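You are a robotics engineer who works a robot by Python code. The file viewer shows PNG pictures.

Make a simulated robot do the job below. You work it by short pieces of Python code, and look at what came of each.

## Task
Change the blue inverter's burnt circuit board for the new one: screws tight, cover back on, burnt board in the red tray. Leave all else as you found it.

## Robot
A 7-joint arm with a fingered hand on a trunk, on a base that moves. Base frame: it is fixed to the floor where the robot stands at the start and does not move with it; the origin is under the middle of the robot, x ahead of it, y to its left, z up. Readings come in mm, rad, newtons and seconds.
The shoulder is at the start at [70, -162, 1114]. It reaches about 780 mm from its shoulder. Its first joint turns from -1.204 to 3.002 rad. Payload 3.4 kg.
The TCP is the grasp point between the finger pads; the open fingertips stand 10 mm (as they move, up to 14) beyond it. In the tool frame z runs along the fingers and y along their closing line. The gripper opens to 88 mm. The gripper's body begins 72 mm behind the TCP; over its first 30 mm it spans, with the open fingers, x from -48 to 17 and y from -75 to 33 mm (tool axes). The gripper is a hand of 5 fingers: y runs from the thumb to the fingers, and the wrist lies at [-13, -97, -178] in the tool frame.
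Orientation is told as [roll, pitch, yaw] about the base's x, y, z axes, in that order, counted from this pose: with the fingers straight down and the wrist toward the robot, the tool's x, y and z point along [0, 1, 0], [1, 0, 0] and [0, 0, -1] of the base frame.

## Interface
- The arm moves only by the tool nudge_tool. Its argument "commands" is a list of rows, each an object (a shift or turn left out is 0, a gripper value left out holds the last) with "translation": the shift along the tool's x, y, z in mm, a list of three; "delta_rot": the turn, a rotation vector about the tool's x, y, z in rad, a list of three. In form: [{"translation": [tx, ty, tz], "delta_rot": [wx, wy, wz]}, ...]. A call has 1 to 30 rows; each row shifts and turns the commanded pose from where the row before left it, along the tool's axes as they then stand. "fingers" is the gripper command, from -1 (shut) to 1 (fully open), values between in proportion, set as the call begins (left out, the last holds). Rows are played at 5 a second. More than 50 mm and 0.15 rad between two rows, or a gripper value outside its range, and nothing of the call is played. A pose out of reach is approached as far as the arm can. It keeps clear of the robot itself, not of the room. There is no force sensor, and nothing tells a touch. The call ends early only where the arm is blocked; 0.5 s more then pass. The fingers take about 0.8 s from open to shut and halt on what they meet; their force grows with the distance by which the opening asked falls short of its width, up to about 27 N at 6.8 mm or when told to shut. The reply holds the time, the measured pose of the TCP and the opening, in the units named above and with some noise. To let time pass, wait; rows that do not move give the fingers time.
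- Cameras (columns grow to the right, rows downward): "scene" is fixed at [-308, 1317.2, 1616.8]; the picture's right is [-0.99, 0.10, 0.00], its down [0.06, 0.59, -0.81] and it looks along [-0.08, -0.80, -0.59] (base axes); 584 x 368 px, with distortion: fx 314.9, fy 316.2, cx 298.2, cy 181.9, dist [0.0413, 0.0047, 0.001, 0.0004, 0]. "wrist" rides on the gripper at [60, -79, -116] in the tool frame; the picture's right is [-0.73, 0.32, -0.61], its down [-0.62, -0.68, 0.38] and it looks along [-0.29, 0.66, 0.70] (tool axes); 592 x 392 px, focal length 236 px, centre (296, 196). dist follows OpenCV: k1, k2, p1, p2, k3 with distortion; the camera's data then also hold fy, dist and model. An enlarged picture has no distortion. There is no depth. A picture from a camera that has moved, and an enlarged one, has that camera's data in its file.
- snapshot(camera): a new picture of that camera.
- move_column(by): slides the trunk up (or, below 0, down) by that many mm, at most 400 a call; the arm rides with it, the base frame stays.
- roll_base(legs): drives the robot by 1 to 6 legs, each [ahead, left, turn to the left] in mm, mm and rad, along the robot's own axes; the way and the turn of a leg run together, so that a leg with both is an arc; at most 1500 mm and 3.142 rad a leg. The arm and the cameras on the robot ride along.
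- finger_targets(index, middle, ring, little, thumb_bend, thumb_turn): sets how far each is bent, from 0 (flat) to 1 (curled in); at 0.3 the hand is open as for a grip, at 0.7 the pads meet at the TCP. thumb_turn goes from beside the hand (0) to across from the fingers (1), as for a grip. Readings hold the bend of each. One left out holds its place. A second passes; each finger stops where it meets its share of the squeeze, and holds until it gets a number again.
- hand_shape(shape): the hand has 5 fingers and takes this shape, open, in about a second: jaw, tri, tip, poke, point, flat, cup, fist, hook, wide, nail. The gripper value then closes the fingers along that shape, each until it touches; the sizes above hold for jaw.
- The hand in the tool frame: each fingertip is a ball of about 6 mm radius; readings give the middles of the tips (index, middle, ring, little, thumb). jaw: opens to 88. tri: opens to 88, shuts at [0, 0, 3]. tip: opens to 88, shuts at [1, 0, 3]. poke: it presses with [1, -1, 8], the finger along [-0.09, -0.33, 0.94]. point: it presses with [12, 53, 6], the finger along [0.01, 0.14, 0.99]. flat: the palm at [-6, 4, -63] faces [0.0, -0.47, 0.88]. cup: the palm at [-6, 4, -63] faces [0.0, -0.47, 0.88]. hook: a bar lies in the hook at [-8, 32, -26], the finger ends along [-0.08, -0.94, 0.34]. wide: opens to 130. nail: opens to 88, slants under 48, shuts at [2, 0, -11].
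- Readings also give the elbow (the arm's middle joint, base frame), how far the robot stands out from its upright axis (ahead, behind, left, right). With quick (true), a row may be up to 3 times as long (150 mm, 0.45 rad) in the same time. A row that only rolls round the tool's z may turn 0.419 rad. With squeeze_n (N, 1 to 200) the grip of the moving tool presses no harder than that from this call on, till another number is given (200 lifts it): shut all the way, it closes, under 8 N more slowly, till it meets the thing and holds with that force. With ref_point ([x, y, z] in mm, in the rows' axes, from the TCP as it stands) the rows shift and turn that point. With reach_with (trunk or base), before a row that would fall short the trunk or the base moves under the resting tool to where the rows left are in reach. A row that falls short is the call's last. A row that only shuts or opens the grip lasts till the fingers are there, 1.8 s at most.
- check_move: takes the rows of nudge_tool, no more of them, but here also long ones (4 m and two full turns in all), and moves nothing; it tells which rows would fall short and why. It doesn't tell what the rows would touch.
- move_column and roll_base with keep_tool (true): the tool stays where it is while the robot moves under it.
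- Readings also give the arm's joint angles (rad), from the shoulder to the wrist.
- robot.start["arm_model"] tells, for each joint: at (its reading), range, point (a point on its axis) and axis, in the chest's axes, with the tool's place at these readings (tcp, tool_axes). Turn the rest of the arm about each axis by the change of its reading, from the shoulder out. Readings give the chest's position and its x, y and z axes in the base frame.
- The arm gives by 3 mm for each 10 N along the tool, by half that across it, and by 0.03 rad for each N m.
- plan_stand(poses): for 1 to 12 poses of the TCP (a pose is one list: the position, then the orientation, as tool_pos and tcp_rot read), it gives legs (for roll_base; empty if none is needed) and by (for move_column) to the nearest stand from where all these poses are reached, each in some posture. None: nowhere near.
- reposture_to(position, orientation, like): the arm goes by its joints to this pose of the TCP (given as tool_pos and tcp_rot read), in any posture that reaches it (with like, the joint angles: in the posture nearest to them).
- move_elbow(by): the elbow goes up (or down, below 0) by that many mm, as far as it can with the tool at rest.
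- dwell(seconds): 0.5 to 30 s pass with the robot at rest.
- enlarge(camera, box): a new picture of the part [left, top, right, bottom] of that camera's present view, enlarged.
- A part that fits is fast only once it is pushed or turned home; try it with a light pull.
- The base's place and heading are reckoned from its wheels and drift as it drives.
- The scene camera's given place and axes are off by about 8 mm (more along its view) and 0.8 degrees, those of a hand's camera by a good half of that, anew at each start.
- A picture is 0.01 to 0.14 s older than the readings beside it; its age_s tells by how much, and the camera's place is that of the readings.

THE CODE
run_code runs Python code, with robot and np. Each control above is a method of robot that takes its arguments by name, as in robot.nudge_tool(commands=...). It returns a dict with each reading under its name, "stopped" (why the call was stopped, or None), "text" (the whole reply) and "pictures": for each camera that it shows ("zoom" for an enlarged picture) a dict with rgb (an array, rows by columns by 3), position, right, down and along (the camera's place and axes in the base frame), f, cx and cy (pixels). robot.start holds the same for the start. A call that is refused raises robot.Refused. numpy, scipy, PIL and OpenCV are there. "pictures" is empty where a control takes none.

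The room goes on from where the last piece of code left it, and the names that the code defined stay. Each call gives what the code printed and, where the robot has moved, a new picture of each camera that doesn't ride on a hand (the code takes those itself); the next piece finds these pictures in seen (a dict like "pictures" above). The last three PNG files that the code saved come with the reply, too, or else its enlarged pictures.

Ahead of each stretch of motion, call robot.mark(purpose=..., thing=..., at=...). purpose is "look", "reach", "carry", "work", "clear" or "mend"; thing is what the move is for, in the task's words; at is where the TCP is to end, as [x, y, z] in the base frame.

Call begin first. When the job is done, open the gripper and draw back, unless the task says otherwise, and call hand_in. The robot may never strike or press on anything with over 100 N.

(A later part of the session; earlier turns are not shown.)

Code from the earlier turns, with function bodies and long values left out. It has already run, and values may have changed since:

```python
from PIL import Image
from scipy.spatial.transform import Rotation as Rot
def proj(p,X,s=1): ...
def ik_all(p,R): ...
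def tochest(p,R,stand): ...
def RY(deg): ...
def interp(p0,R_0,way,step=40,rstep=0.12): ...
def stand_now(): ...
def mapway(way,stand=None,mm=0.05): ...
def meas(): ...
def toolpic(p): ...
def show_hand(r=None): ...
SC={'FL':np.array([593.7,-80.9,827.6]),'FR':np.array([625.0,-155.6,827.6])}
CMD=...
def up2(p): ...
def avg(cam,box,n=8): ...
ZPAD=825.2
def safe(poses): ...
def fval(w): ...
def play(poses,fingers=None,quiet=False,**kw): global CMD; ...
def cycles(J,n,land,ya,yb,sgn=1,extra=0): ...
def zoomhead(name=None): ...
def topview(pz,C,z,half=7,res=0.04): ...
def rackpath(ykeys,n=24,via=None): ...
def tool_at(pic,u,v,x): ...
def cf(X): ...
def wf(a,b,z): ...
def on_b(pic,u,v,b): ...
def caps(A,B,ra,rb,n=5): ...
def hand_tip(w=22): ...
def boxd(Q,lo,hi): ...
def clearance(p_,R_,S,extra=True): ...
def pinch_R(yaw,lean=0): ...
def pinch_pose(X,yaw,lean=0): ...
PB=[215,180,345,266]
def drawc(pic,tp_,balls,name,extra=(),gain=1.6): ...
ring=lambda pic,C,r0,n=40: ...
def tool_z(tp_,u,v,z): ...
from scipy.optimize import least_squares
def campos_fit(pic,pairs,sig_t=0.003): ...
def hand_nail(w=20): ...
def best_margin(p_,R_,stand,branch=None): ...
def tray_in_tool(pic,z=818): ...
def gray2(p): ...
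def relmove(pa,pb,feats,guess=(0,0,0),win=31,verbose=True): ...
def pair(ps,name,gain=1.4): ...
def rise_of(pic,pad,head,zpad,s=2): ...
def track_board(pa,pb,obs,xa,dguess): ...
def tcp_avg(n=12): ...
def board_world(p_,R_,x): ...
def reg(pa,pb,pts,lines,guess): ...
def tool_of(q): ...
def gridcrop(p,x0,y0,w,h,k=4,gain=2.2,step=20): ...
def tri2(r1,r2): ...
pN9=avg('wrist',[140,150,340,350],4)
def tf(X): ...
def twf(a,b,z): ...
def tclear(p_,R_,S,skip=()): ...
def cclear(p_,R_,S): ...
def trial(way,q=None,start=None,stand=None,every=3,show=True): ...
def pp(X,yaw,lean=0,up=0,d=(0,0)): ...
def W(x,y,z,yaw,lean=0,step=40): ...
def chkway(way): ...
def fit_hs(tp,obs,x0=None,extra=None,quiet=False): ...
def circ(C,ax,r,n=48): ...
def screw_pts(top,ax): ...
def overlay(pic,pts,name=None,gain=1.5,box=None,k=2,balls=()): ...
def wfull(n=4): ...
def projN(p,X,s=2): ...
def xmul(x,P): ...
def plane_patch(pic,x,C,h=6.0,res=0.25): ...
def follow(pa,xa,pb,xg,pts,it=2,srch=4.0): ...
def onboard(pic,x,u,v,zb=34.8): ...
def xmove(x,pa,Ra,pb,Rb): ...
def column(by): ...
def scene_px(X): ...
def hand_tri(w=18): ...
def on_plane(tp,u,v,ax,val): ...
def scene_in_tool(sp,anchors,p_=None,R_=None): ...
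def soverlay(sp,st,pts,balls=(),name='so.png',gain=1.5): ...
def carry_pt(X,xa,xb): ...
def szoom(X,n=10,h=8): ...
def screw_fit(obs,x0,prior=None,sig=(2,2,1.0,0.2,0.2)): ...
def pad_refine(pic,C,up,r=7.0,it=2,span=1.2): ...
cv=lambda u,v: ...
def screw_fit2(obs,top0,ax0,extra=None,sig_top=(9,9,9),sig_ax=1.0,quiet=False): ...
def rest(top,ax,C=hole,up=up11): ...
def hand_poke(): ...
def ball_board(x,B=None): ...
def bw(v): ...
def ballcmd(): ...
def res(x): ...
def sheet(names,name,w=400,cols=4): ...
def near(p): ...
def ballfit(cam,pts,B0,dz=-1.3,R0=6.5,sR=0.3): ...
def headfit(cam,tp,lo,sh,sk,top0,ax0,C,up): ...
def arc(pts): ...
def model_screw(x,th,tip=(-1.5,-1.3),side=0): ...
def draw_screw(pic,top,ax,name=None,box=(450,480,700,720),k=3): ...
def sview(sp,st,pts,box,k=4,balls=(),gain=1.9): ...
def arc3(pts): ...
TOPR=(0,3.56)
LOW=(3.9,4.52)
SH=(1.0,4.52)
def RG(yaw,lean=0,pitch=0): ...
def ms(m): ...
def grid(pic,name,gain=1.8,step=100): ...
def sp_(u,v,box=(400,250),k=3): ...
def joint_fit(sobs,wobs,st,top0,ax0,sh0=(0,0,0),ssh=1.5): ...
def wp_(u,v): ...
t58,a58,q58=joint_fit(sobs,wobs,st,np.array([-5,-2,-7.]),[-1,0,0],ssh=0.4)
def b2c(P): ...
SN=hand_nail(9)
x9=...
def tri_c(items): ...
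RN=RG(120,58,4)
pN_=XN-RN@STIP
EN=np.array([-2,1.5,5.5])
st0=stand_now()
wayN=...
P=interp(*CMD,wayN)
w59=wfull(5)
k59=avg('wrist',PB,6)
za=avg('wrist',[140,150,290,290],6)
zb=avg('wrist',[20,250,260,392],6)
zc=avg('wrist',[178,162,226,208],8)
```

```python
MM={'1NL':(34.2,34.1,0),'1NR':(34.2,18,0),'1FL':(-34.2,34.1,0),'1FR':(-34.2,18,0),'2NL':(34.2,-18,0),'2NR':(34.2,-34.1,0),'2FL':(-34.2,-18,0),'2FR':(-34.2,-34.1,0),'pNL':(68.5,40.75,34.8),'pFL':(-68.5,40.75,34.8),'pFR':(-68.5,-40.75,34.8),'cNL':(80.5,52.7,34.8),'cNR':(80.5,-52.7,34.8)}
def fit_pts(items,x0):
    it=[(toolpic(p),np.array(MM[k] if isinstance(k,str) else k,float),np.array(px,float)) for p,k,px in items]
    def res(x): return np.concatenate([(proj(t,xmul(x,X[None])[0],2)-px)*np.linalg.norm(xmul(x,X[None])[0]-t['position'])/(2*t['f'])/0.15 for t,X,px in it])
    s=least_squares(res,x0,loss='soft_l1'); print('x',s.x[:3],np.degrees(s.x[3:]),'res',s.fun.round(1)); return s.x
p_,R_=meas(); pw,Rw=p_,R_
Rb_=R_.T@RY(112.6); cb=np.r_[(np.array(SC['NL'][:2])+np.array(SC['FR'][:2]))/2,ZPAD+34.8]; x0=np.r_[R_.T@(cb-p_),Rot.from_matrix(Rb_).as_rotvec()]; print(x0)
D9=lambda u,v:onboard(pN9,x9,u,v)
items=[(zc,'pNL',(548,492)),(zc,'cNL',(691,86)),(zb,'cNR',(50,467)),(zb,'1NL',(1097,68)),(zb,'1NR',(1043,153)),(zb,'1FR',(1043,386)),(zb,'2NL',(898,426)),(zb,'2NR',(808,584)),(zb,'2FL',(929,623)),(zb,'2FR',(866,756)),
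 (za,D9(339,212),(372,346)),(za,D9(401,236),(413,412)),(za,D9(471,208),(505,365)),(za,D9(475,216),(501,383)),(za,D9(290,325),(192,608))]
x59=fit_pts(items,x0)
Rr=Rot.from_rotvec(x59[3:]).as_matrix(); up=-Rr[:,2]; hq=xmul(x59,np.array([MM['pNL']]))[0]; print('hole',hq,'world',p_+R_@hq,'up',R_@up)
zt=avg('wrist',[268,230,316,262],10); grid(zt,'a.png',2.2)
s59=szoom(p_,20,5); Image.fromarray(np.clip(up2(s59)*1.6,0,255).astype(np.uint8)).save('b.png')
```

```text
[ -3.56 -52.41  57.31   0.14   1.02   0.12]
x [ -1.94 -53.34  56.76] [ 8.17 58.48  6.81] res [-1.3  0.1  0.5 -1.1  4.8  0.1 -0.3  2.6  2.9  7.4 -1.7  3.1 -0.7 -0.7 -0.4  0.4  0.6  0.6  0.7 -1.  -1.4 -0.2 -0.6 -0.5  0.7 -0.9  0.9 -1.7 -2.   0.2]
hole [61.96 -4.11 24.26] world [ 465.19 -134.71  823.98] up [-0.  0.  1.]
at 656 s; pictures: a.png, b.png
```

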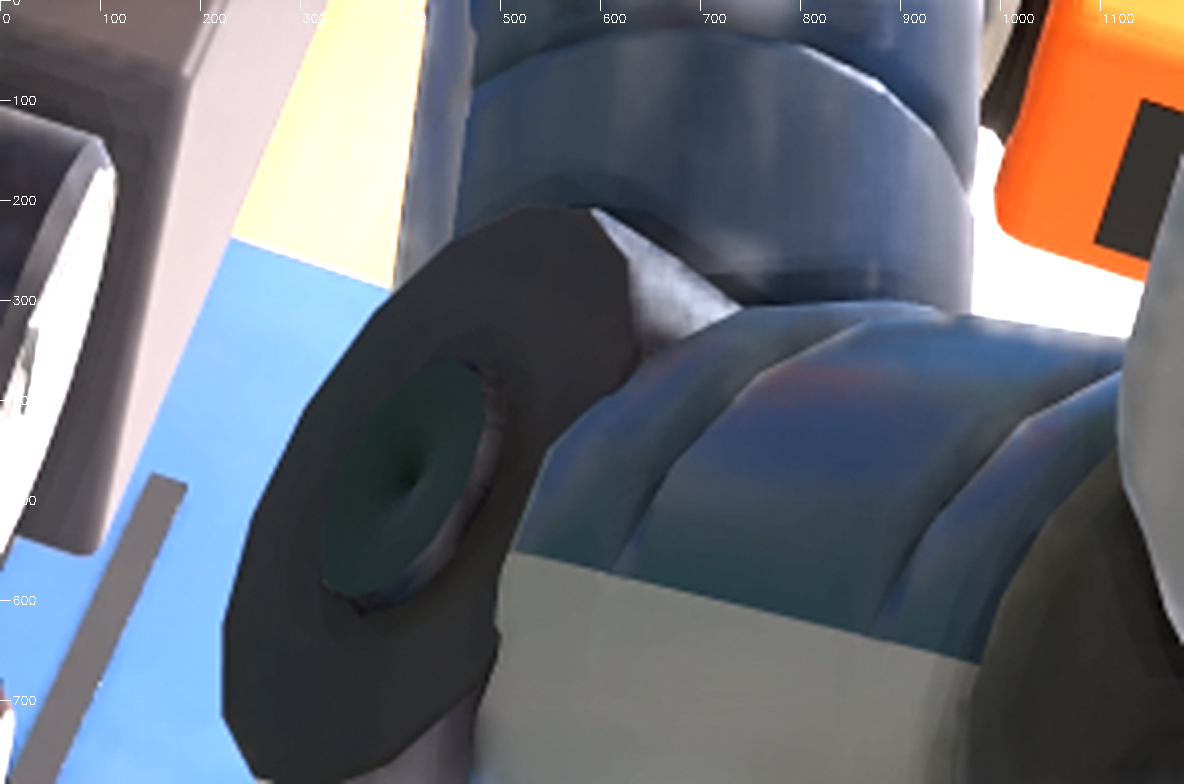

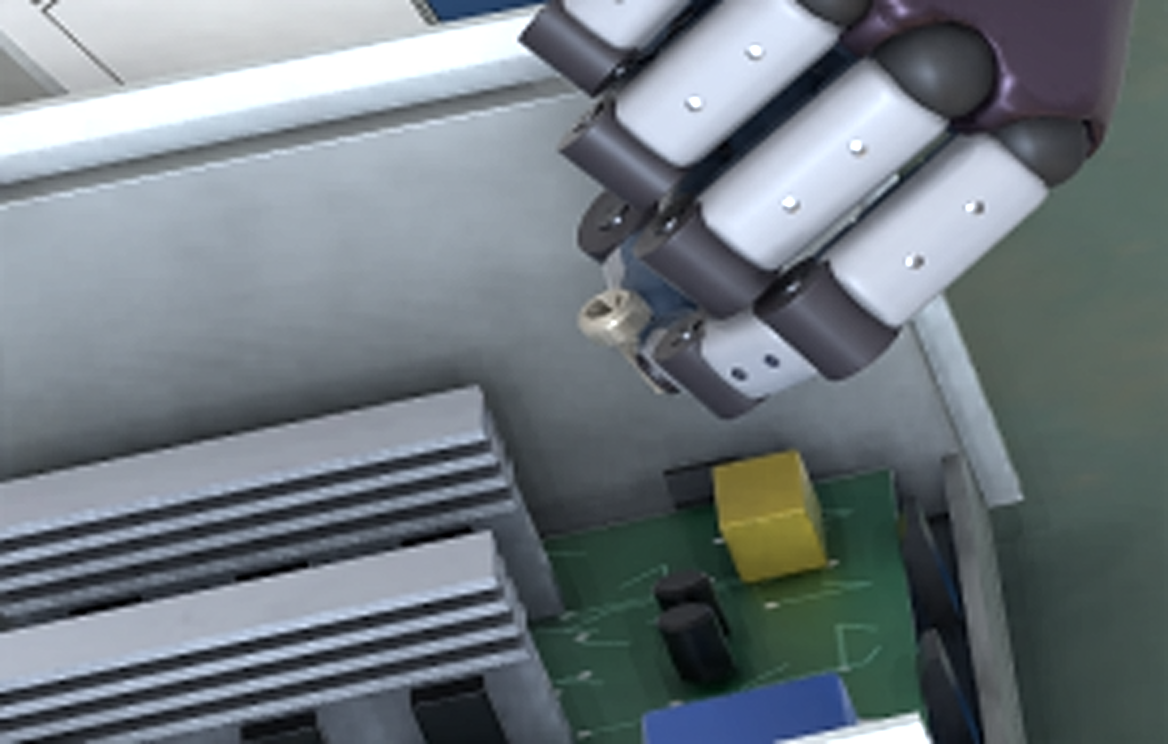

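```python
st=scene_in_tool(s59,[(xmul(x59,np.array([MM[k]]))[0],px) for k,px in [('2NR',(478,386)),('2NL',(490,430)),('1NR',(490,532)),('1NL',(503,580)),('cNR',(891,470))]])
Image.fromarray(sview(s59,st,list(xmul(x59,np.array([MM[k] for k in ('2NR','2NL','1NR','1NL','cNR')])))+list(screw_pts(t58,a58)),(440,260,760,600),3,[],1.7)).save('b.png')
Image.fromarray(sview(s59,st,[],(560,270,720,410),7,[],1.7)).save('c.png')
zt=avg('wrist',[276,212,318,240],10); grid(zt,'a.png',2.0)
```

```text
anchor shifts [[1.34, 0.26, -1.34], [0.63, 0.13, -0.58], [1.4, 0.27, -1.36], [0.47, 0.04, -0.76], [0.92, 0.1, -1.78]]
at 656 s; pictures: b.png, c.png, a.png
```

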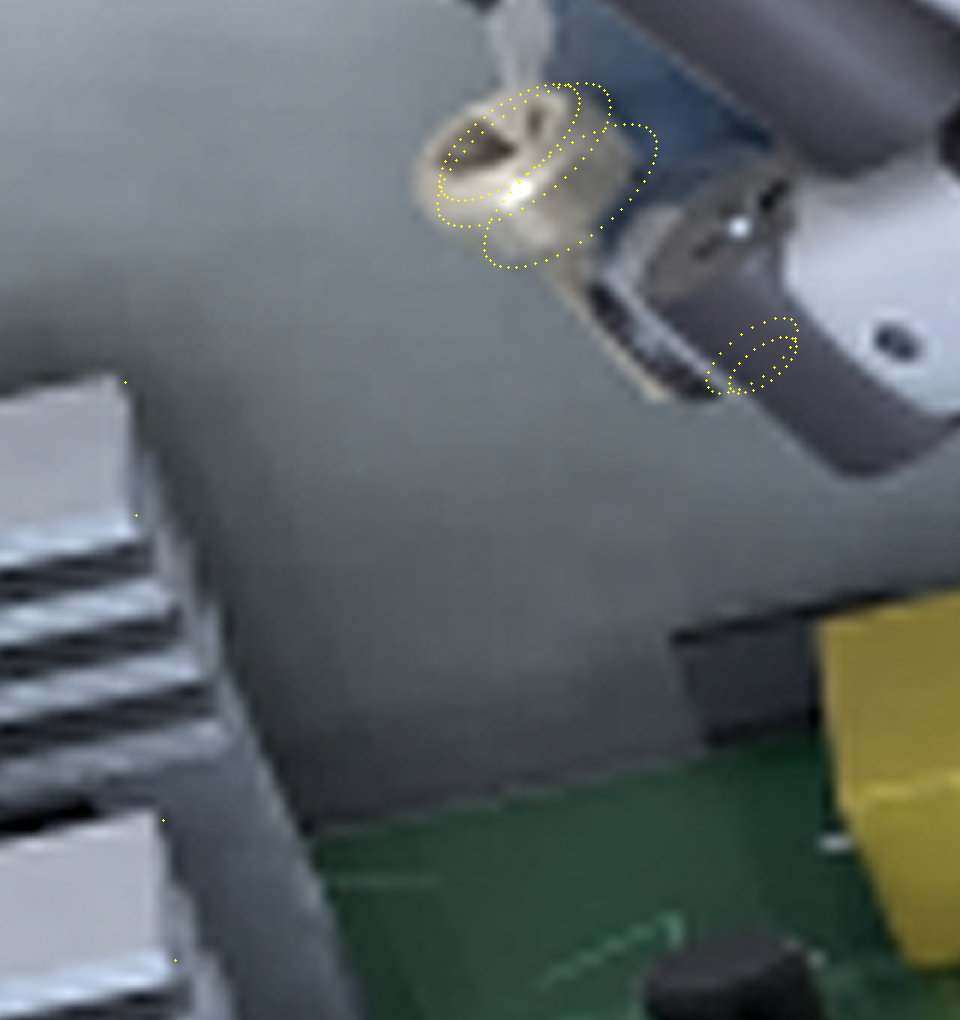

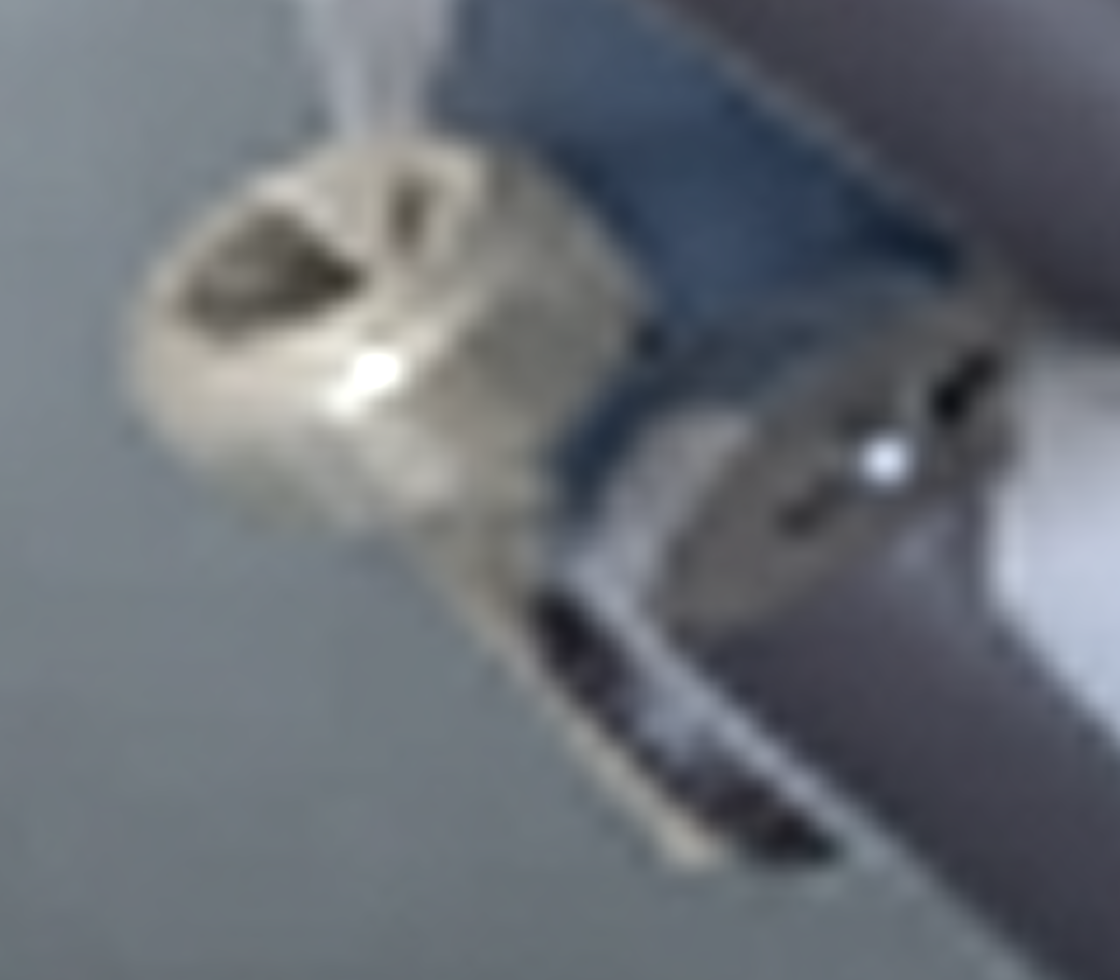

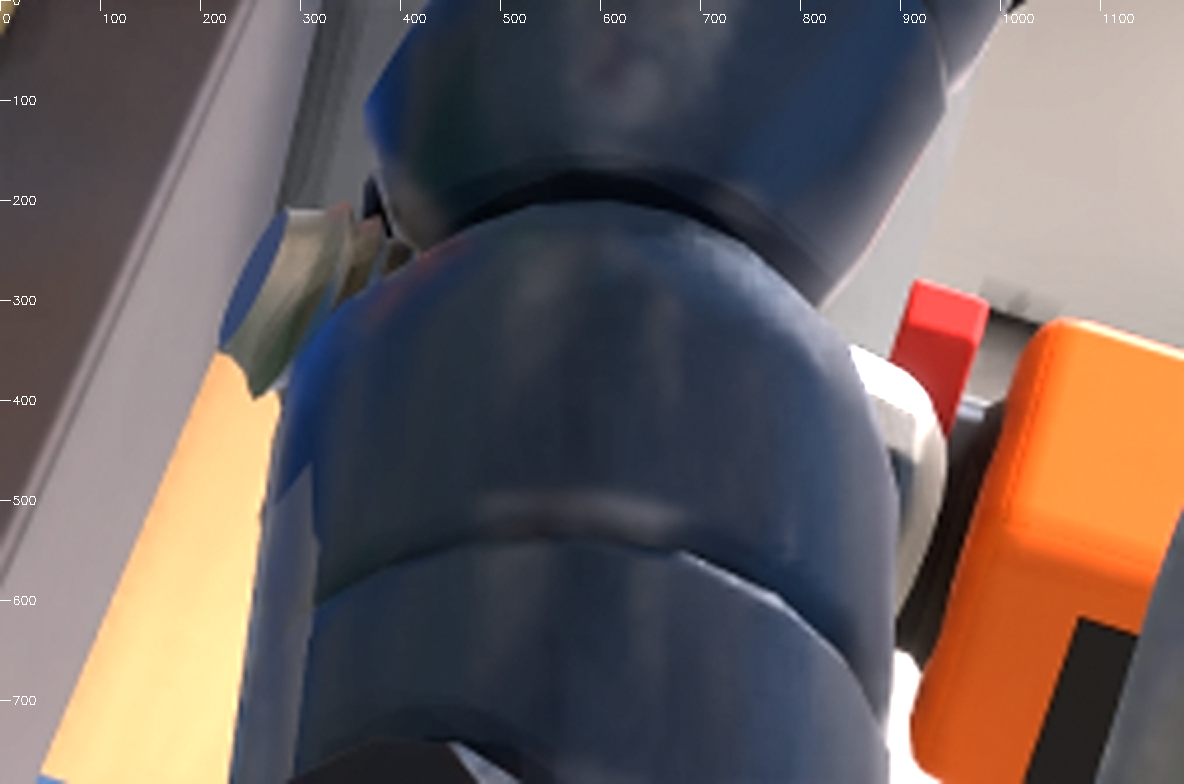

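```python
tk=toolpic(zt); c7=lambda u,v:sp_(u,v,(560,270),7)
sobs=[((0,0),c7(330,245),0.3),(SH,c7(132,370),0.25),(LOW,c7(300,535),0.25),(LOW,c7(640,305),0.3),((15.1,2.5),c7(680,866),0.25)]+[('shank',c7(*p),0.12) for p in [(415,550),(560,720),(660,840)]]
wobs=[(tk,(15.78,0),(254,279),0.08),(tk,(15.78,1.85),(287,211),0.08),(tk,(15.78,1.85),(219,347),0.08),(tk,'shank',(347,204),0.1),(tk,'shank',(255,399),0.1),(tk,'shank',(405,238),0.1),(tk,SH,(920,390),0.15),(tk,TOPR,(945,470),0.15),(tk,LOW,(855,345),0.3)]
t59,a59,q59=joint_fit(sobs,wobs,st,t58,a58,ssh=0.3)
tip=t59-a59*15.78; print('tip->hole world',R_@(hq-tip),'axis world',R_@a59,'elev',np.degrees(np.arcsin((R_@a59)[2])))
Image.fromarray(sview(s59,q59,screw_pts(t59,a59),(560,270,720,410),7,[],1.7)).save('c.png'); overlay(zt,screw_pts(t59,a59),'a.png',2,None,1)
```

```text
top [-5.76 -0.67 -9.47] ax [-0.96  0.07 -0.26] tip [ 9.43 -1.81 -5.38] shift [0.68 0.1 ] res [-0.6  0.2 -0.9 -0.2  1.6 -0.3 -0.3 -0.3 -0.   1.2  0.6  0.3  0.5 -0.3 -0.8 -1.3  0.6  1.1  3.6  2.3  0.3 -0.   0.1 -0. ]
tip->hole world [ -2.2    0.31 -60.31] axis world [0.23 0.16 0.96] elev 74.04816887935884
at 656 s; pictures: c.png, a.png
```

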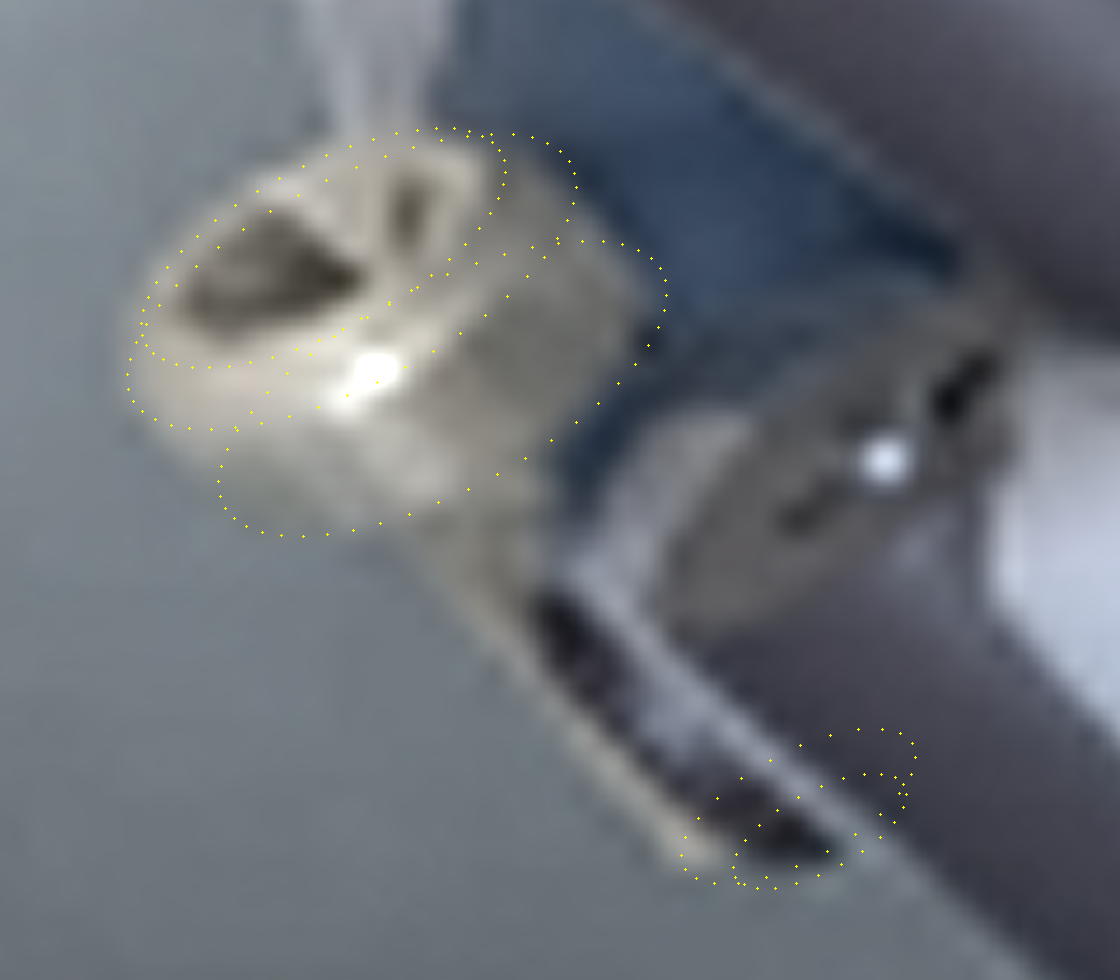

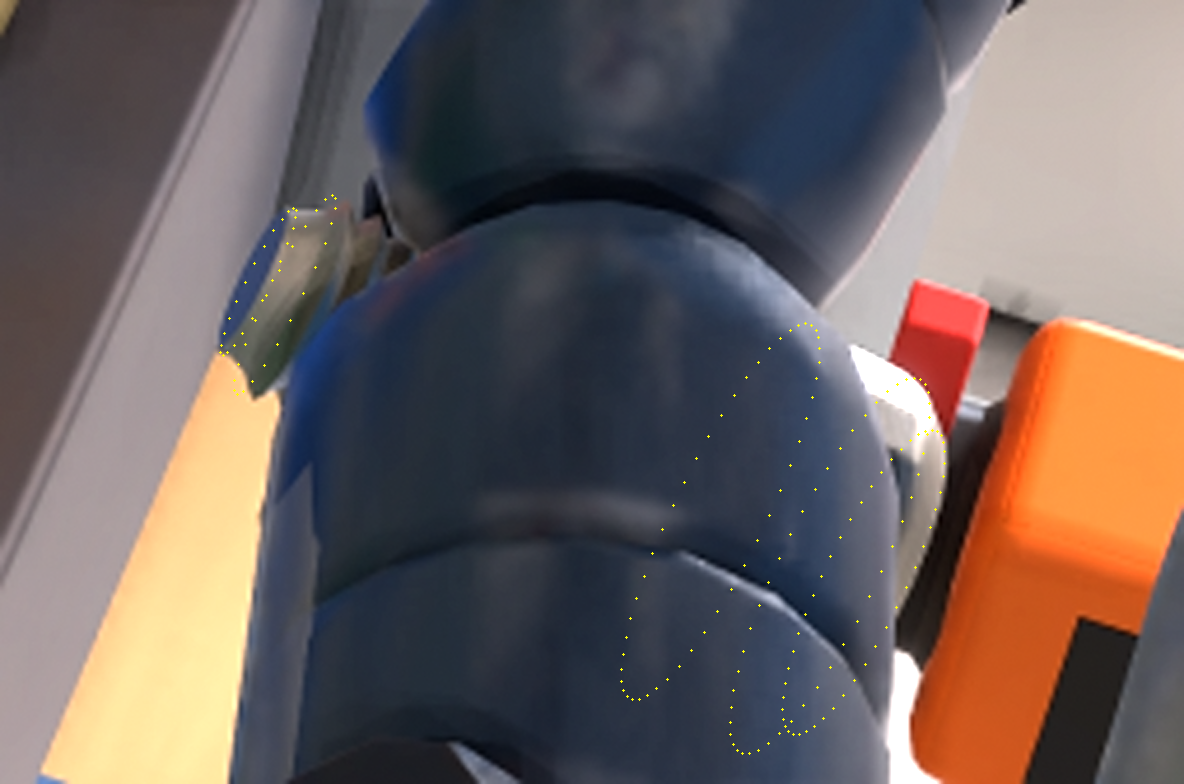

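```python
pa,Ra=meas()
play([(CMD[0]+[-2.0,0.4,-3],CMD[1])]); pb,Rb=meas()
za2=avg('wrist',[140,150,290,290],4); zt2=avg('wrist',[276,212,318,240],4)
NP4=np.array([D9(*p) for p in [(339,212),(401,236),(473,212),(290,325),(292,258),(236,290),(410,151),(385,245),(320,208)]])
x60=follow(za,x59,za2,xmove(x59,pa,Ra,pb,Rb),NP4)
print(xmul(xmove(x59,pa,Ra,pb,Rb),np.array([MM['pNL']]))[0])
hq=xmul(x60,np.array([MM['pNL']]))[0]; print(hq,'tip->hole world',Rb@(hq-tip))
overlay(zt2,screw_pts(t59,a59),'a.png',2,None,1); overlay(za2,circ(hq,up,7),'b.png',1.6,(300,50,750,450),2)
```

```text
t 657.2 pos [473.0, -126.9, 886.9] err [ 2.75 -3.72 -6.58] [ 0.56 -0.62  0.42] w 0.1 q [-0.911, 0.44, 0.777, 1.29, -0.836, 1.335, -0.105] h 1315.7
follow: n 9 rms 0.08 x [ -4.03 -54.1   55.68] [ 8.11 58.44  6.83]
[59.22 -6.26 23.14]
[59.87 -4.84 23.2 ] tip->hole world [ -1.61  -0.42 -58.02]
at 657 s; pictures: scene, a.png, b.png
```

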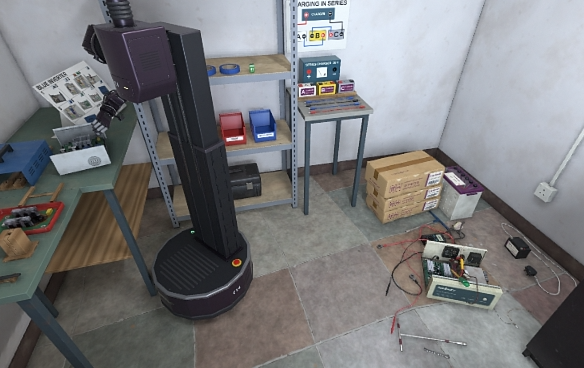

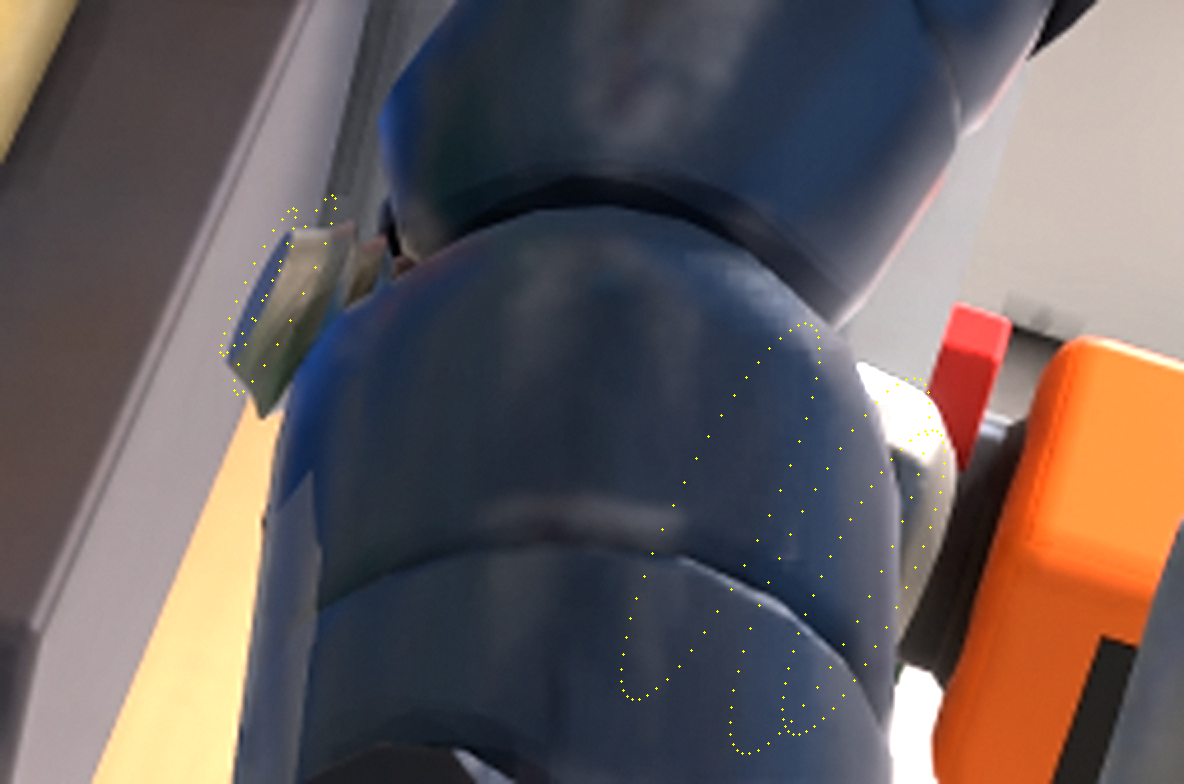

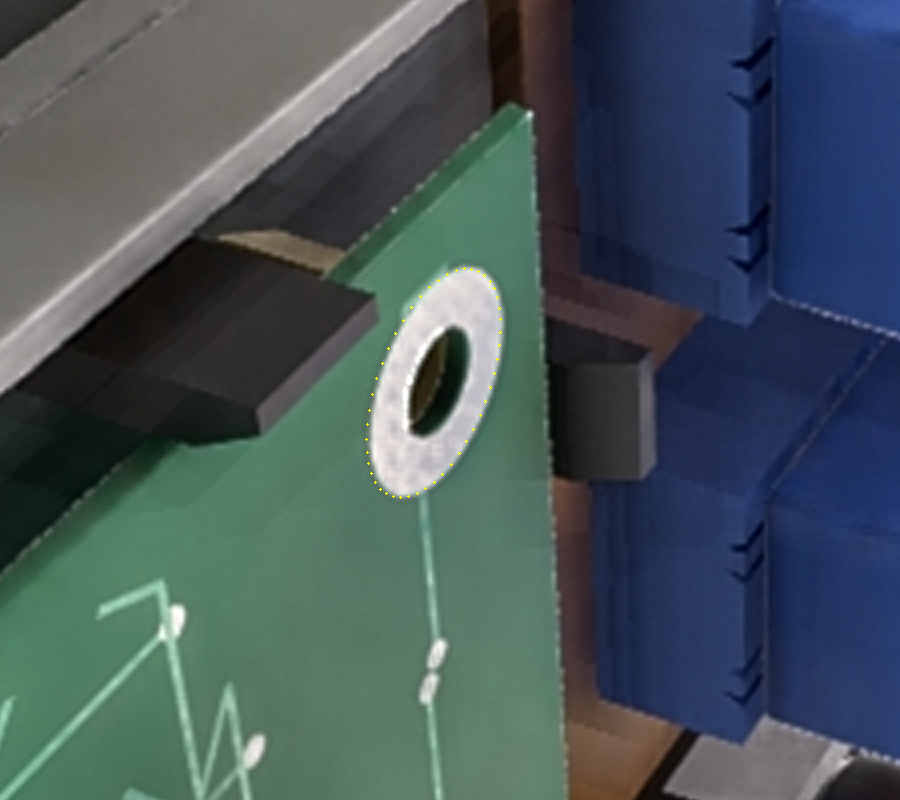

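```python
pa,Ra=meas(); column(-50); pb,Rb=meas(); show_hand()
za3=avg('wrist',[190,180,340,280],4); zt3=avg('wrist',[262,205,318,243],4); s61=szoom(p_,10,5); zb3=avg('wrist',[100,250,330,392],4)
x61=xmove(x60,pa,Ra,pb,Rb); hq=xmul(x61,np.array([MM['pNL']]))[0]; print('tip->hole world',Rb@(hq-tip))
overlay(zt3,list(screw_pts(t59,a59))+list(circ(hq,up,7)),'a.png',2,None,1)
overlay(zb3,xmul(x61,np.array(list(MM.values()))),'b.png',1.8,None,1)
st=scene_in_tool(s61,[(xmul(x61,np.array([MM[k]]))[0],px) for k,px in [('2NR',(478,386)),('2NL',(490,430)),('1NR',(490,532)),('1NL',(503,580)),('cNR',(891,470))]])
Image.fromarray(sview(s61,st,list(screw_pts(t59,a59)),(560,480,900,740),3,[],1.7)).save('c.png')
```

```text
col t 658.3 [ 471.8 -126.4  838.5] err [ 1.55 -3.22 -4.98] [-0.916, 0.442, 0.77, 1.29, -0.827, 1.332, -0.112] 1267.2 None
 bend [0.76, 0.99, 1.0, 1.0, 0.52, 1.0] tips [[3.2, 3.2, -10.4], [-6.7, -1.9, -48.0], [-20.8, -4.5, -54.5], [-31.0, -4.9, -58.4], [2.2, -6.8, -12.0]] w 0.1
tip->hole world [-0.41 -0.92 -9.62]
anchor shifts [[2.36, 0.62, -1.18], [1.65, 0.5, -0.4], [2.41, 0.65, -1.15], [1.48, 0.43, -0.54], [1.97, 0.5, -1.65]]
at 658 s; pictures: scene, a.png, b.png, c.png
```

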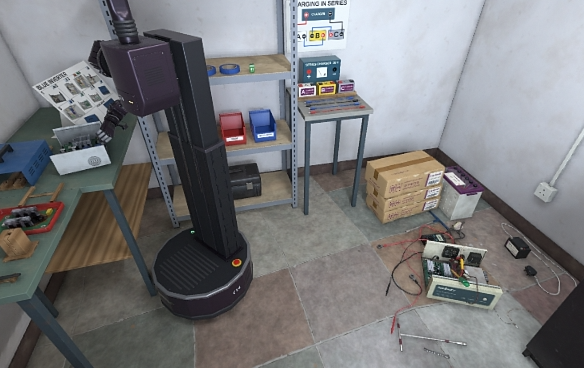

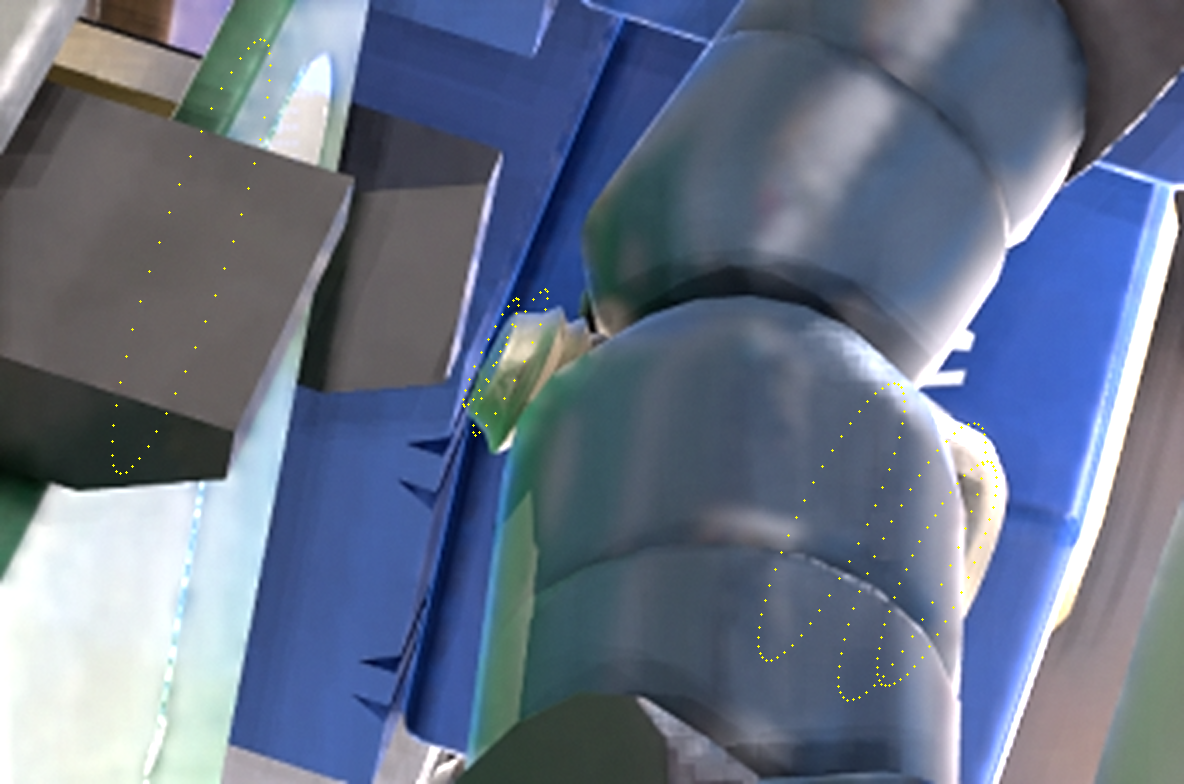

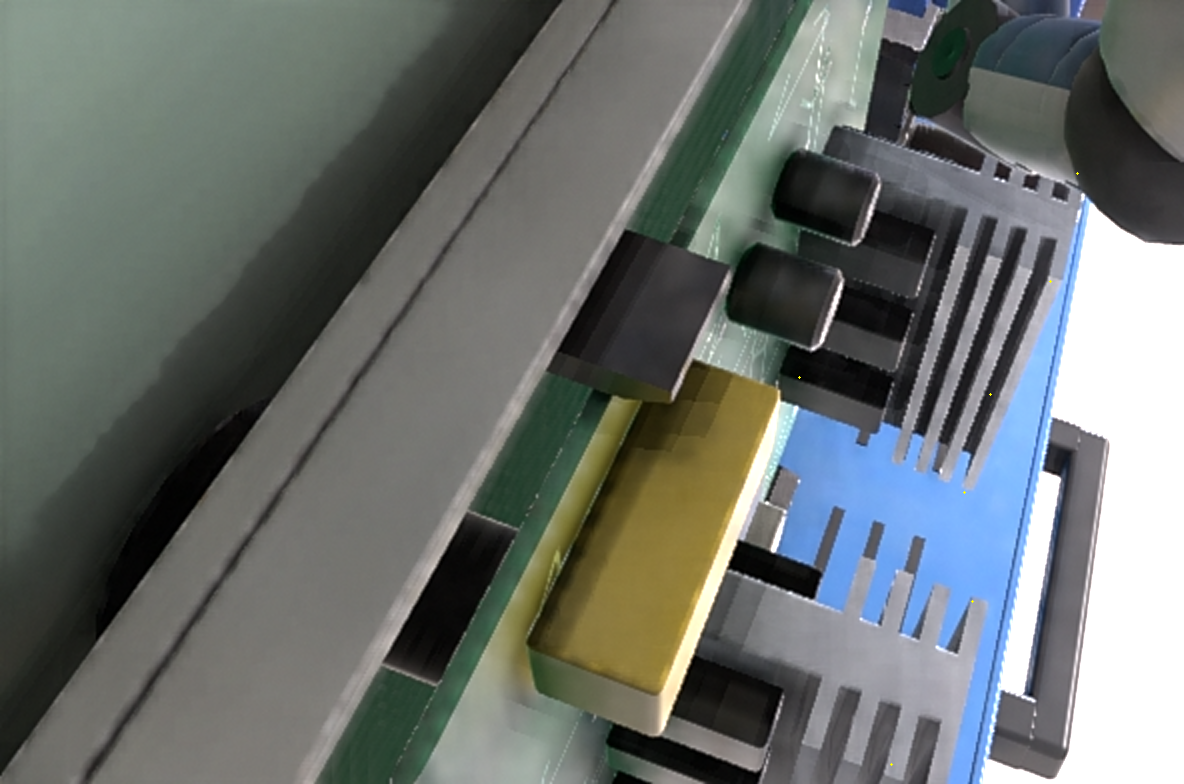

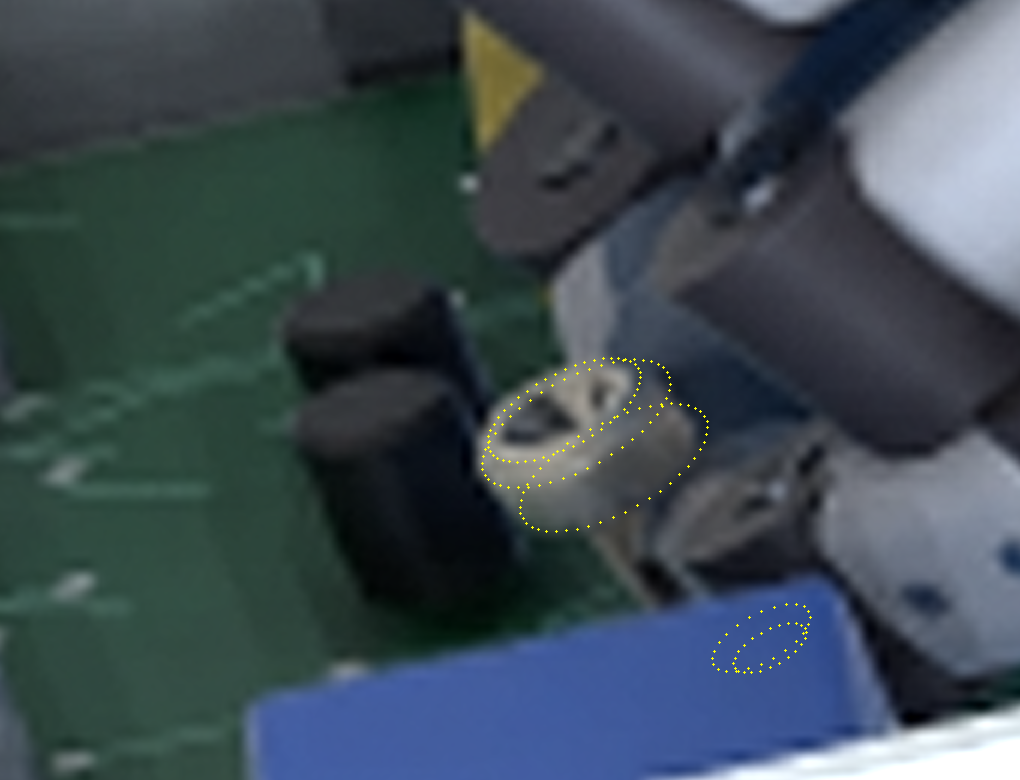

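```python
x61b=x61.copy(); x61b[:3]+=up*1.8; hq=xmul(x61b,np.array([MM['pNL']]))[0]
st=scene_in_tool(s61,[(xmul(x61b,np.array([MM[k]]))[0],px) for k,px in [('2NR',(478,386)),('2NL',(490,430)),('1NR',(490,532)),('1NL',(503,580)),('cNR',(891,470))]])
# put the same two fixed things of the first picture under the same fit
tk=toolpic(zt3); c3=lambda u,v:sp_(u,v,(560,480),3)
sobs=[((0,0),c3(565,410),0.3),(SH,c3(480,465),0.25),(LOW,c3(555,533),0.25),(LOW,c3(700,435),0.3)]+[('shank',c3(*p),0.15) for p in [(590,545),(620,577),(645,605)]]
wobs=[(tk,(15.78,0),(494,363),0.08),(tk,(15.78,1.85),(522,314),0.08),(tk,(15.78,1.85),(469,412),0.08),(tk,'shank',(563,309),0.1),(tk,'shank',(495,452),0.1),(tk,SH,(985,432),0.15),(tk,TOPR,(1008,497),0.15)]
for sh in (0.3,2):
    t61,a61,q61=joint_fit(sobs,wobs,st,t59,a59,ssh=sh); tip=t61-a61*15.78; print('tip->hole world',Rb@(hq-tip),'axis world',Rb@a61)
overlay(zt3,list(screw_pts(t61,a61))+list(circ(hq,up,7)),'a.png',2,None,1)
Image.fromarray(np.hstack([sview(s_p,st,[],(440,480,760,740),2,[],1.7) for s_p in (s59,s61)])).save('c.png')
```

```text
anchor shifts [[1.05, 0.06, -2.0], [0.34, -0.07, -1.23], [1.11, 0.07, -1.97], [0.18, -0.15, -1.36], [0.68, -0.08, -2.48]]
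top [ -5.98  -1.   -10.06] ax [-0.95  0.06 -0.31] tip [ 8.99 -1.87 -5.14] shift [0.9  0.01] res [-0.1  1.1 -1.1  0.4  0.5  1.2 -0.2 -1.   0.8  0.5  0.   0.6 -0.7 -0.5  0.8  1.5  3.   0.  -0.  -0.  -0.1]
tip->hole world [-0.81 -1.08 -8.07] axis world [0.19 0.12 0.97]
top [ -5.55  -1.59 -10.97] ax [-0.95  0.07 -0.3 ] tip [ 9.46 -2.64 -6.19] shift [1.3  1.01] res [-0.8  0.6 -0.3 -0.1  0.   1.2 -0.  -0.7  0.4  0.3  0.3  0.2 -1.  -0.7  0.1  0.7  0.6  0.5  0.  -0.1 -0.2]
tip->hole world [-0.27  0.18 -8.17] axis world [0.19 0.13 0.97]
at 658 s; pictures: a.png, c.png
```

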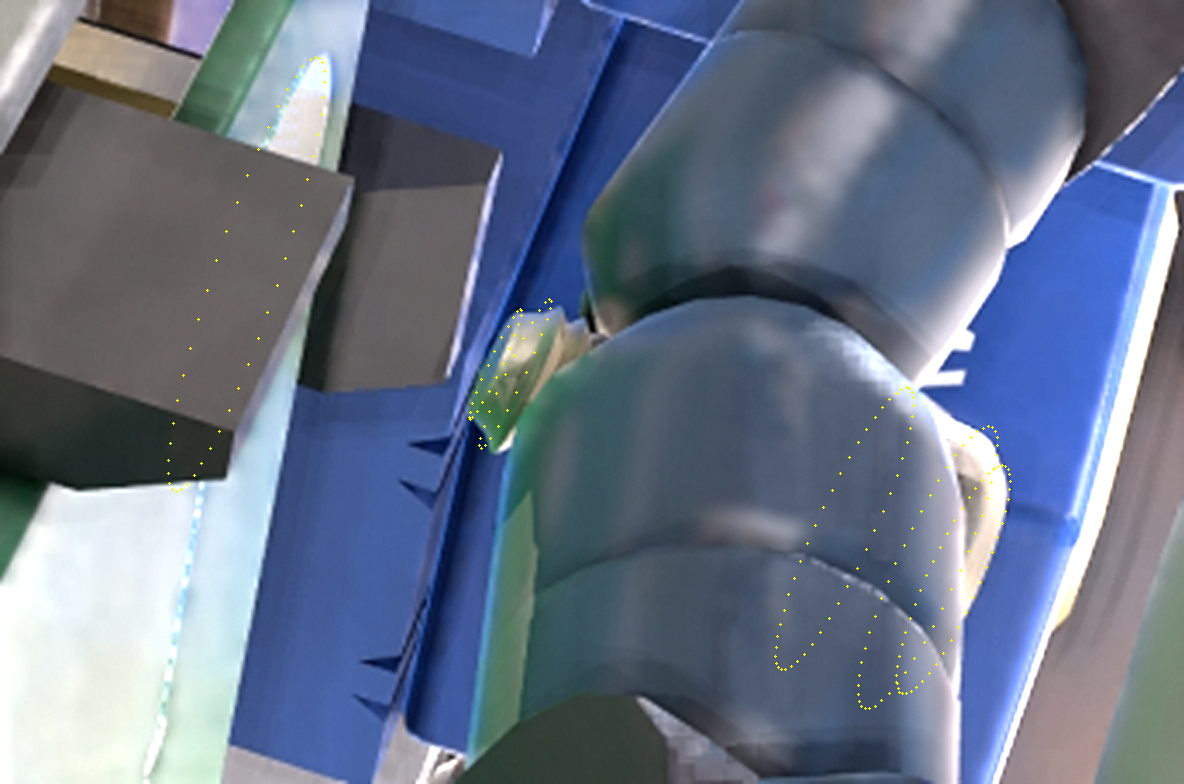

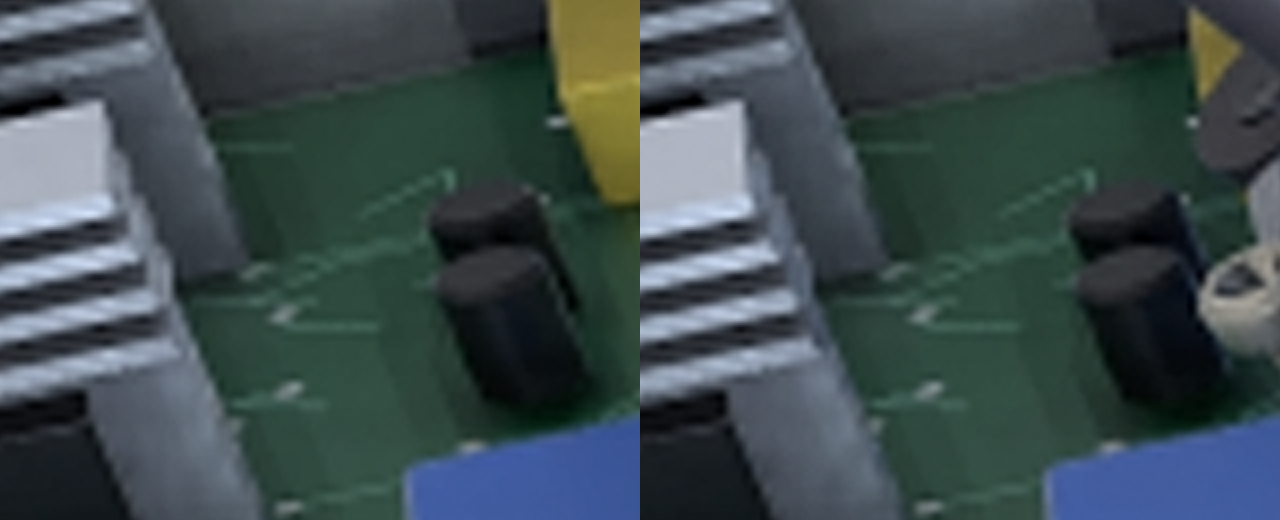

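```python
pa,Ra=meas(); play([(CMD[0]+[-0.3,-0.4,-4.5],CMD[1]),(CMD[0]+[-0.3,-0.4,-9],CMD[1])]); pb,Rb=meas(); show_hand()
zt4=avg('wrist',[250,195,318,241],4); s62=szoom(p_,8,5)
x62=xmove(x61b,pa,Ra,pb,Rb); hq=xmul(x62,np.array([MM['pNL']]))[0]; print('tip->hole world',Rb@(hq-tip))
overlay(zt4,list(screw_pts(t61,a61))+list(circ(hq,up,7)),'a.png',2,None,1)
Image.fromarray(np.hstack([sview(s_p,st,[],(620,520,860,740),3,[],1.7) for s_p in (s61,s62)])).save('c.png')
```

```text
t 659.0 pos [471.5, -127.1, 829.4] err [ 1.55 -3.52 -5.08] [ 0.56 -0.62  0.42] w 0.1 q [-0.922, 0.473, 0.709, 1.251, -0.77, 1.309, -0.164] h 1265.4
 bend [0.76, 0.99, 1.0, 1.0, 0.52, 1.0] tips [[3.2, 3.2, -10.4], [-6.7, -1.9, -48.0], [-20.8, -4.5, -54.5], [-31.0, -4.9, -58.4], [2.2, -6.8, -12.0]] w 0.1
tip->hole world [0.03 0.88 0.93]
at 659 s; pictures: scene, a.png, c.png
```

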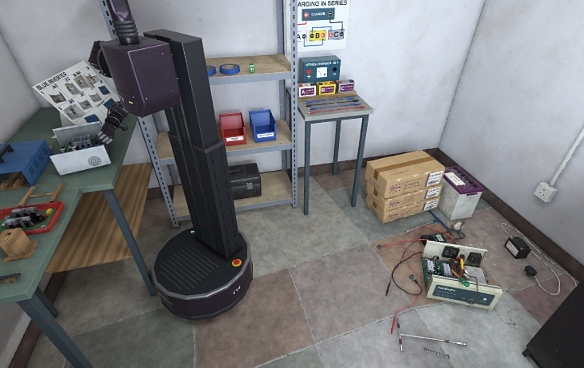

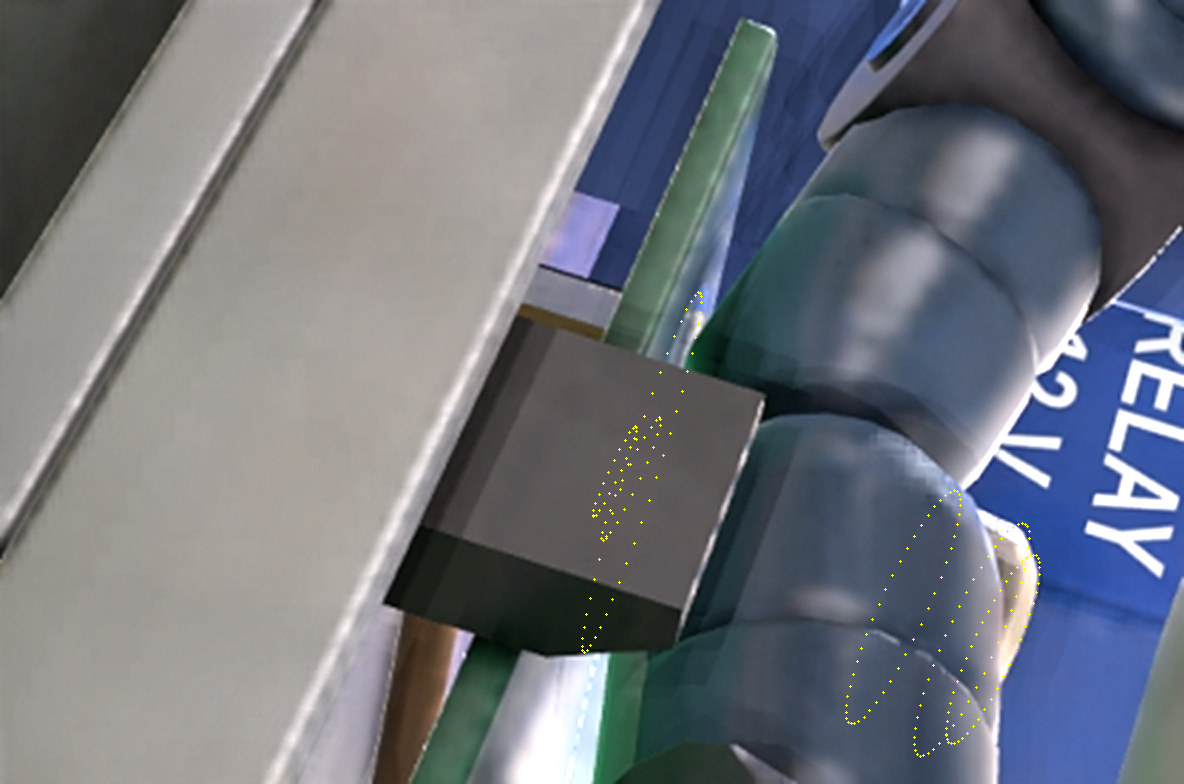

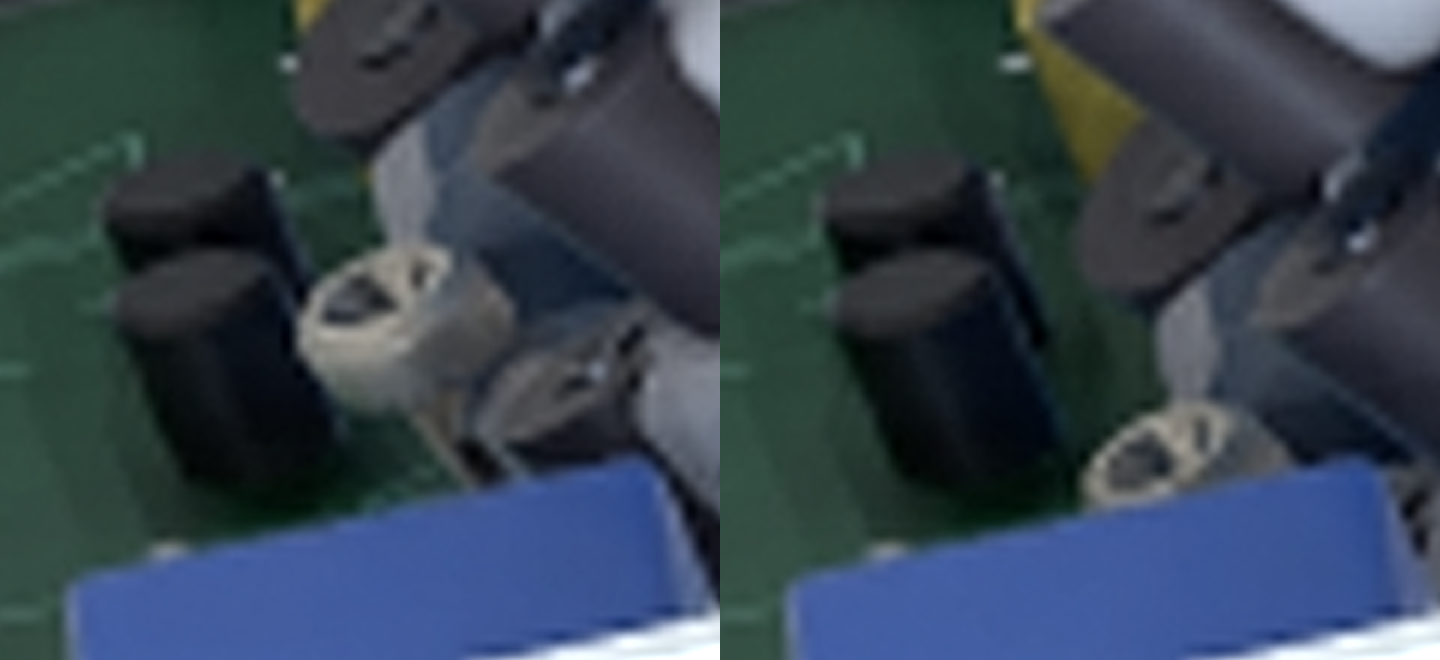

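```python
robot.mark(purpose='clear',thing='screw',at=[471.0,-127.0,890.0])
play([tuple(CMD)]*3,fingers=fval(10),squeeze_n=5); show_hand()
zt5=avg('wrist',[250,195,318,241],4); s63=szoom(p_,8,5)
overlay(zt5,list(circ(hq,up,7)),'a.png',2,None,1)
Image.fromarray(np.hstack([sview(s_p,st,[],(620,520,860,740),3,[],1.7) for s_p in (s62,s63)])).save('c.png')
```

```text
t 660.4 pos [471.7, -127.4, 829.2] err [ 1.75 -3.82 -5.28] [ 0.56 -0.62  0.42] w 10.7 q [-0.922, 0.473, 0.709, 1.248, -0.77, 1.309, -0.164] h 1265.4
 bend [0.73, 0.93, 0.95, 0.98, 0.5, 1.0] tips [[1.6, 13.1, -10.7], [-7.3, -3.0, -39.9], [-20.8, -5.8, -47.4], [-30.1, -6.6, -53.8], [2.0, -11.4, -11.8]] w 10.7
at 660 s; pictures: scene, a.png, c.png
```

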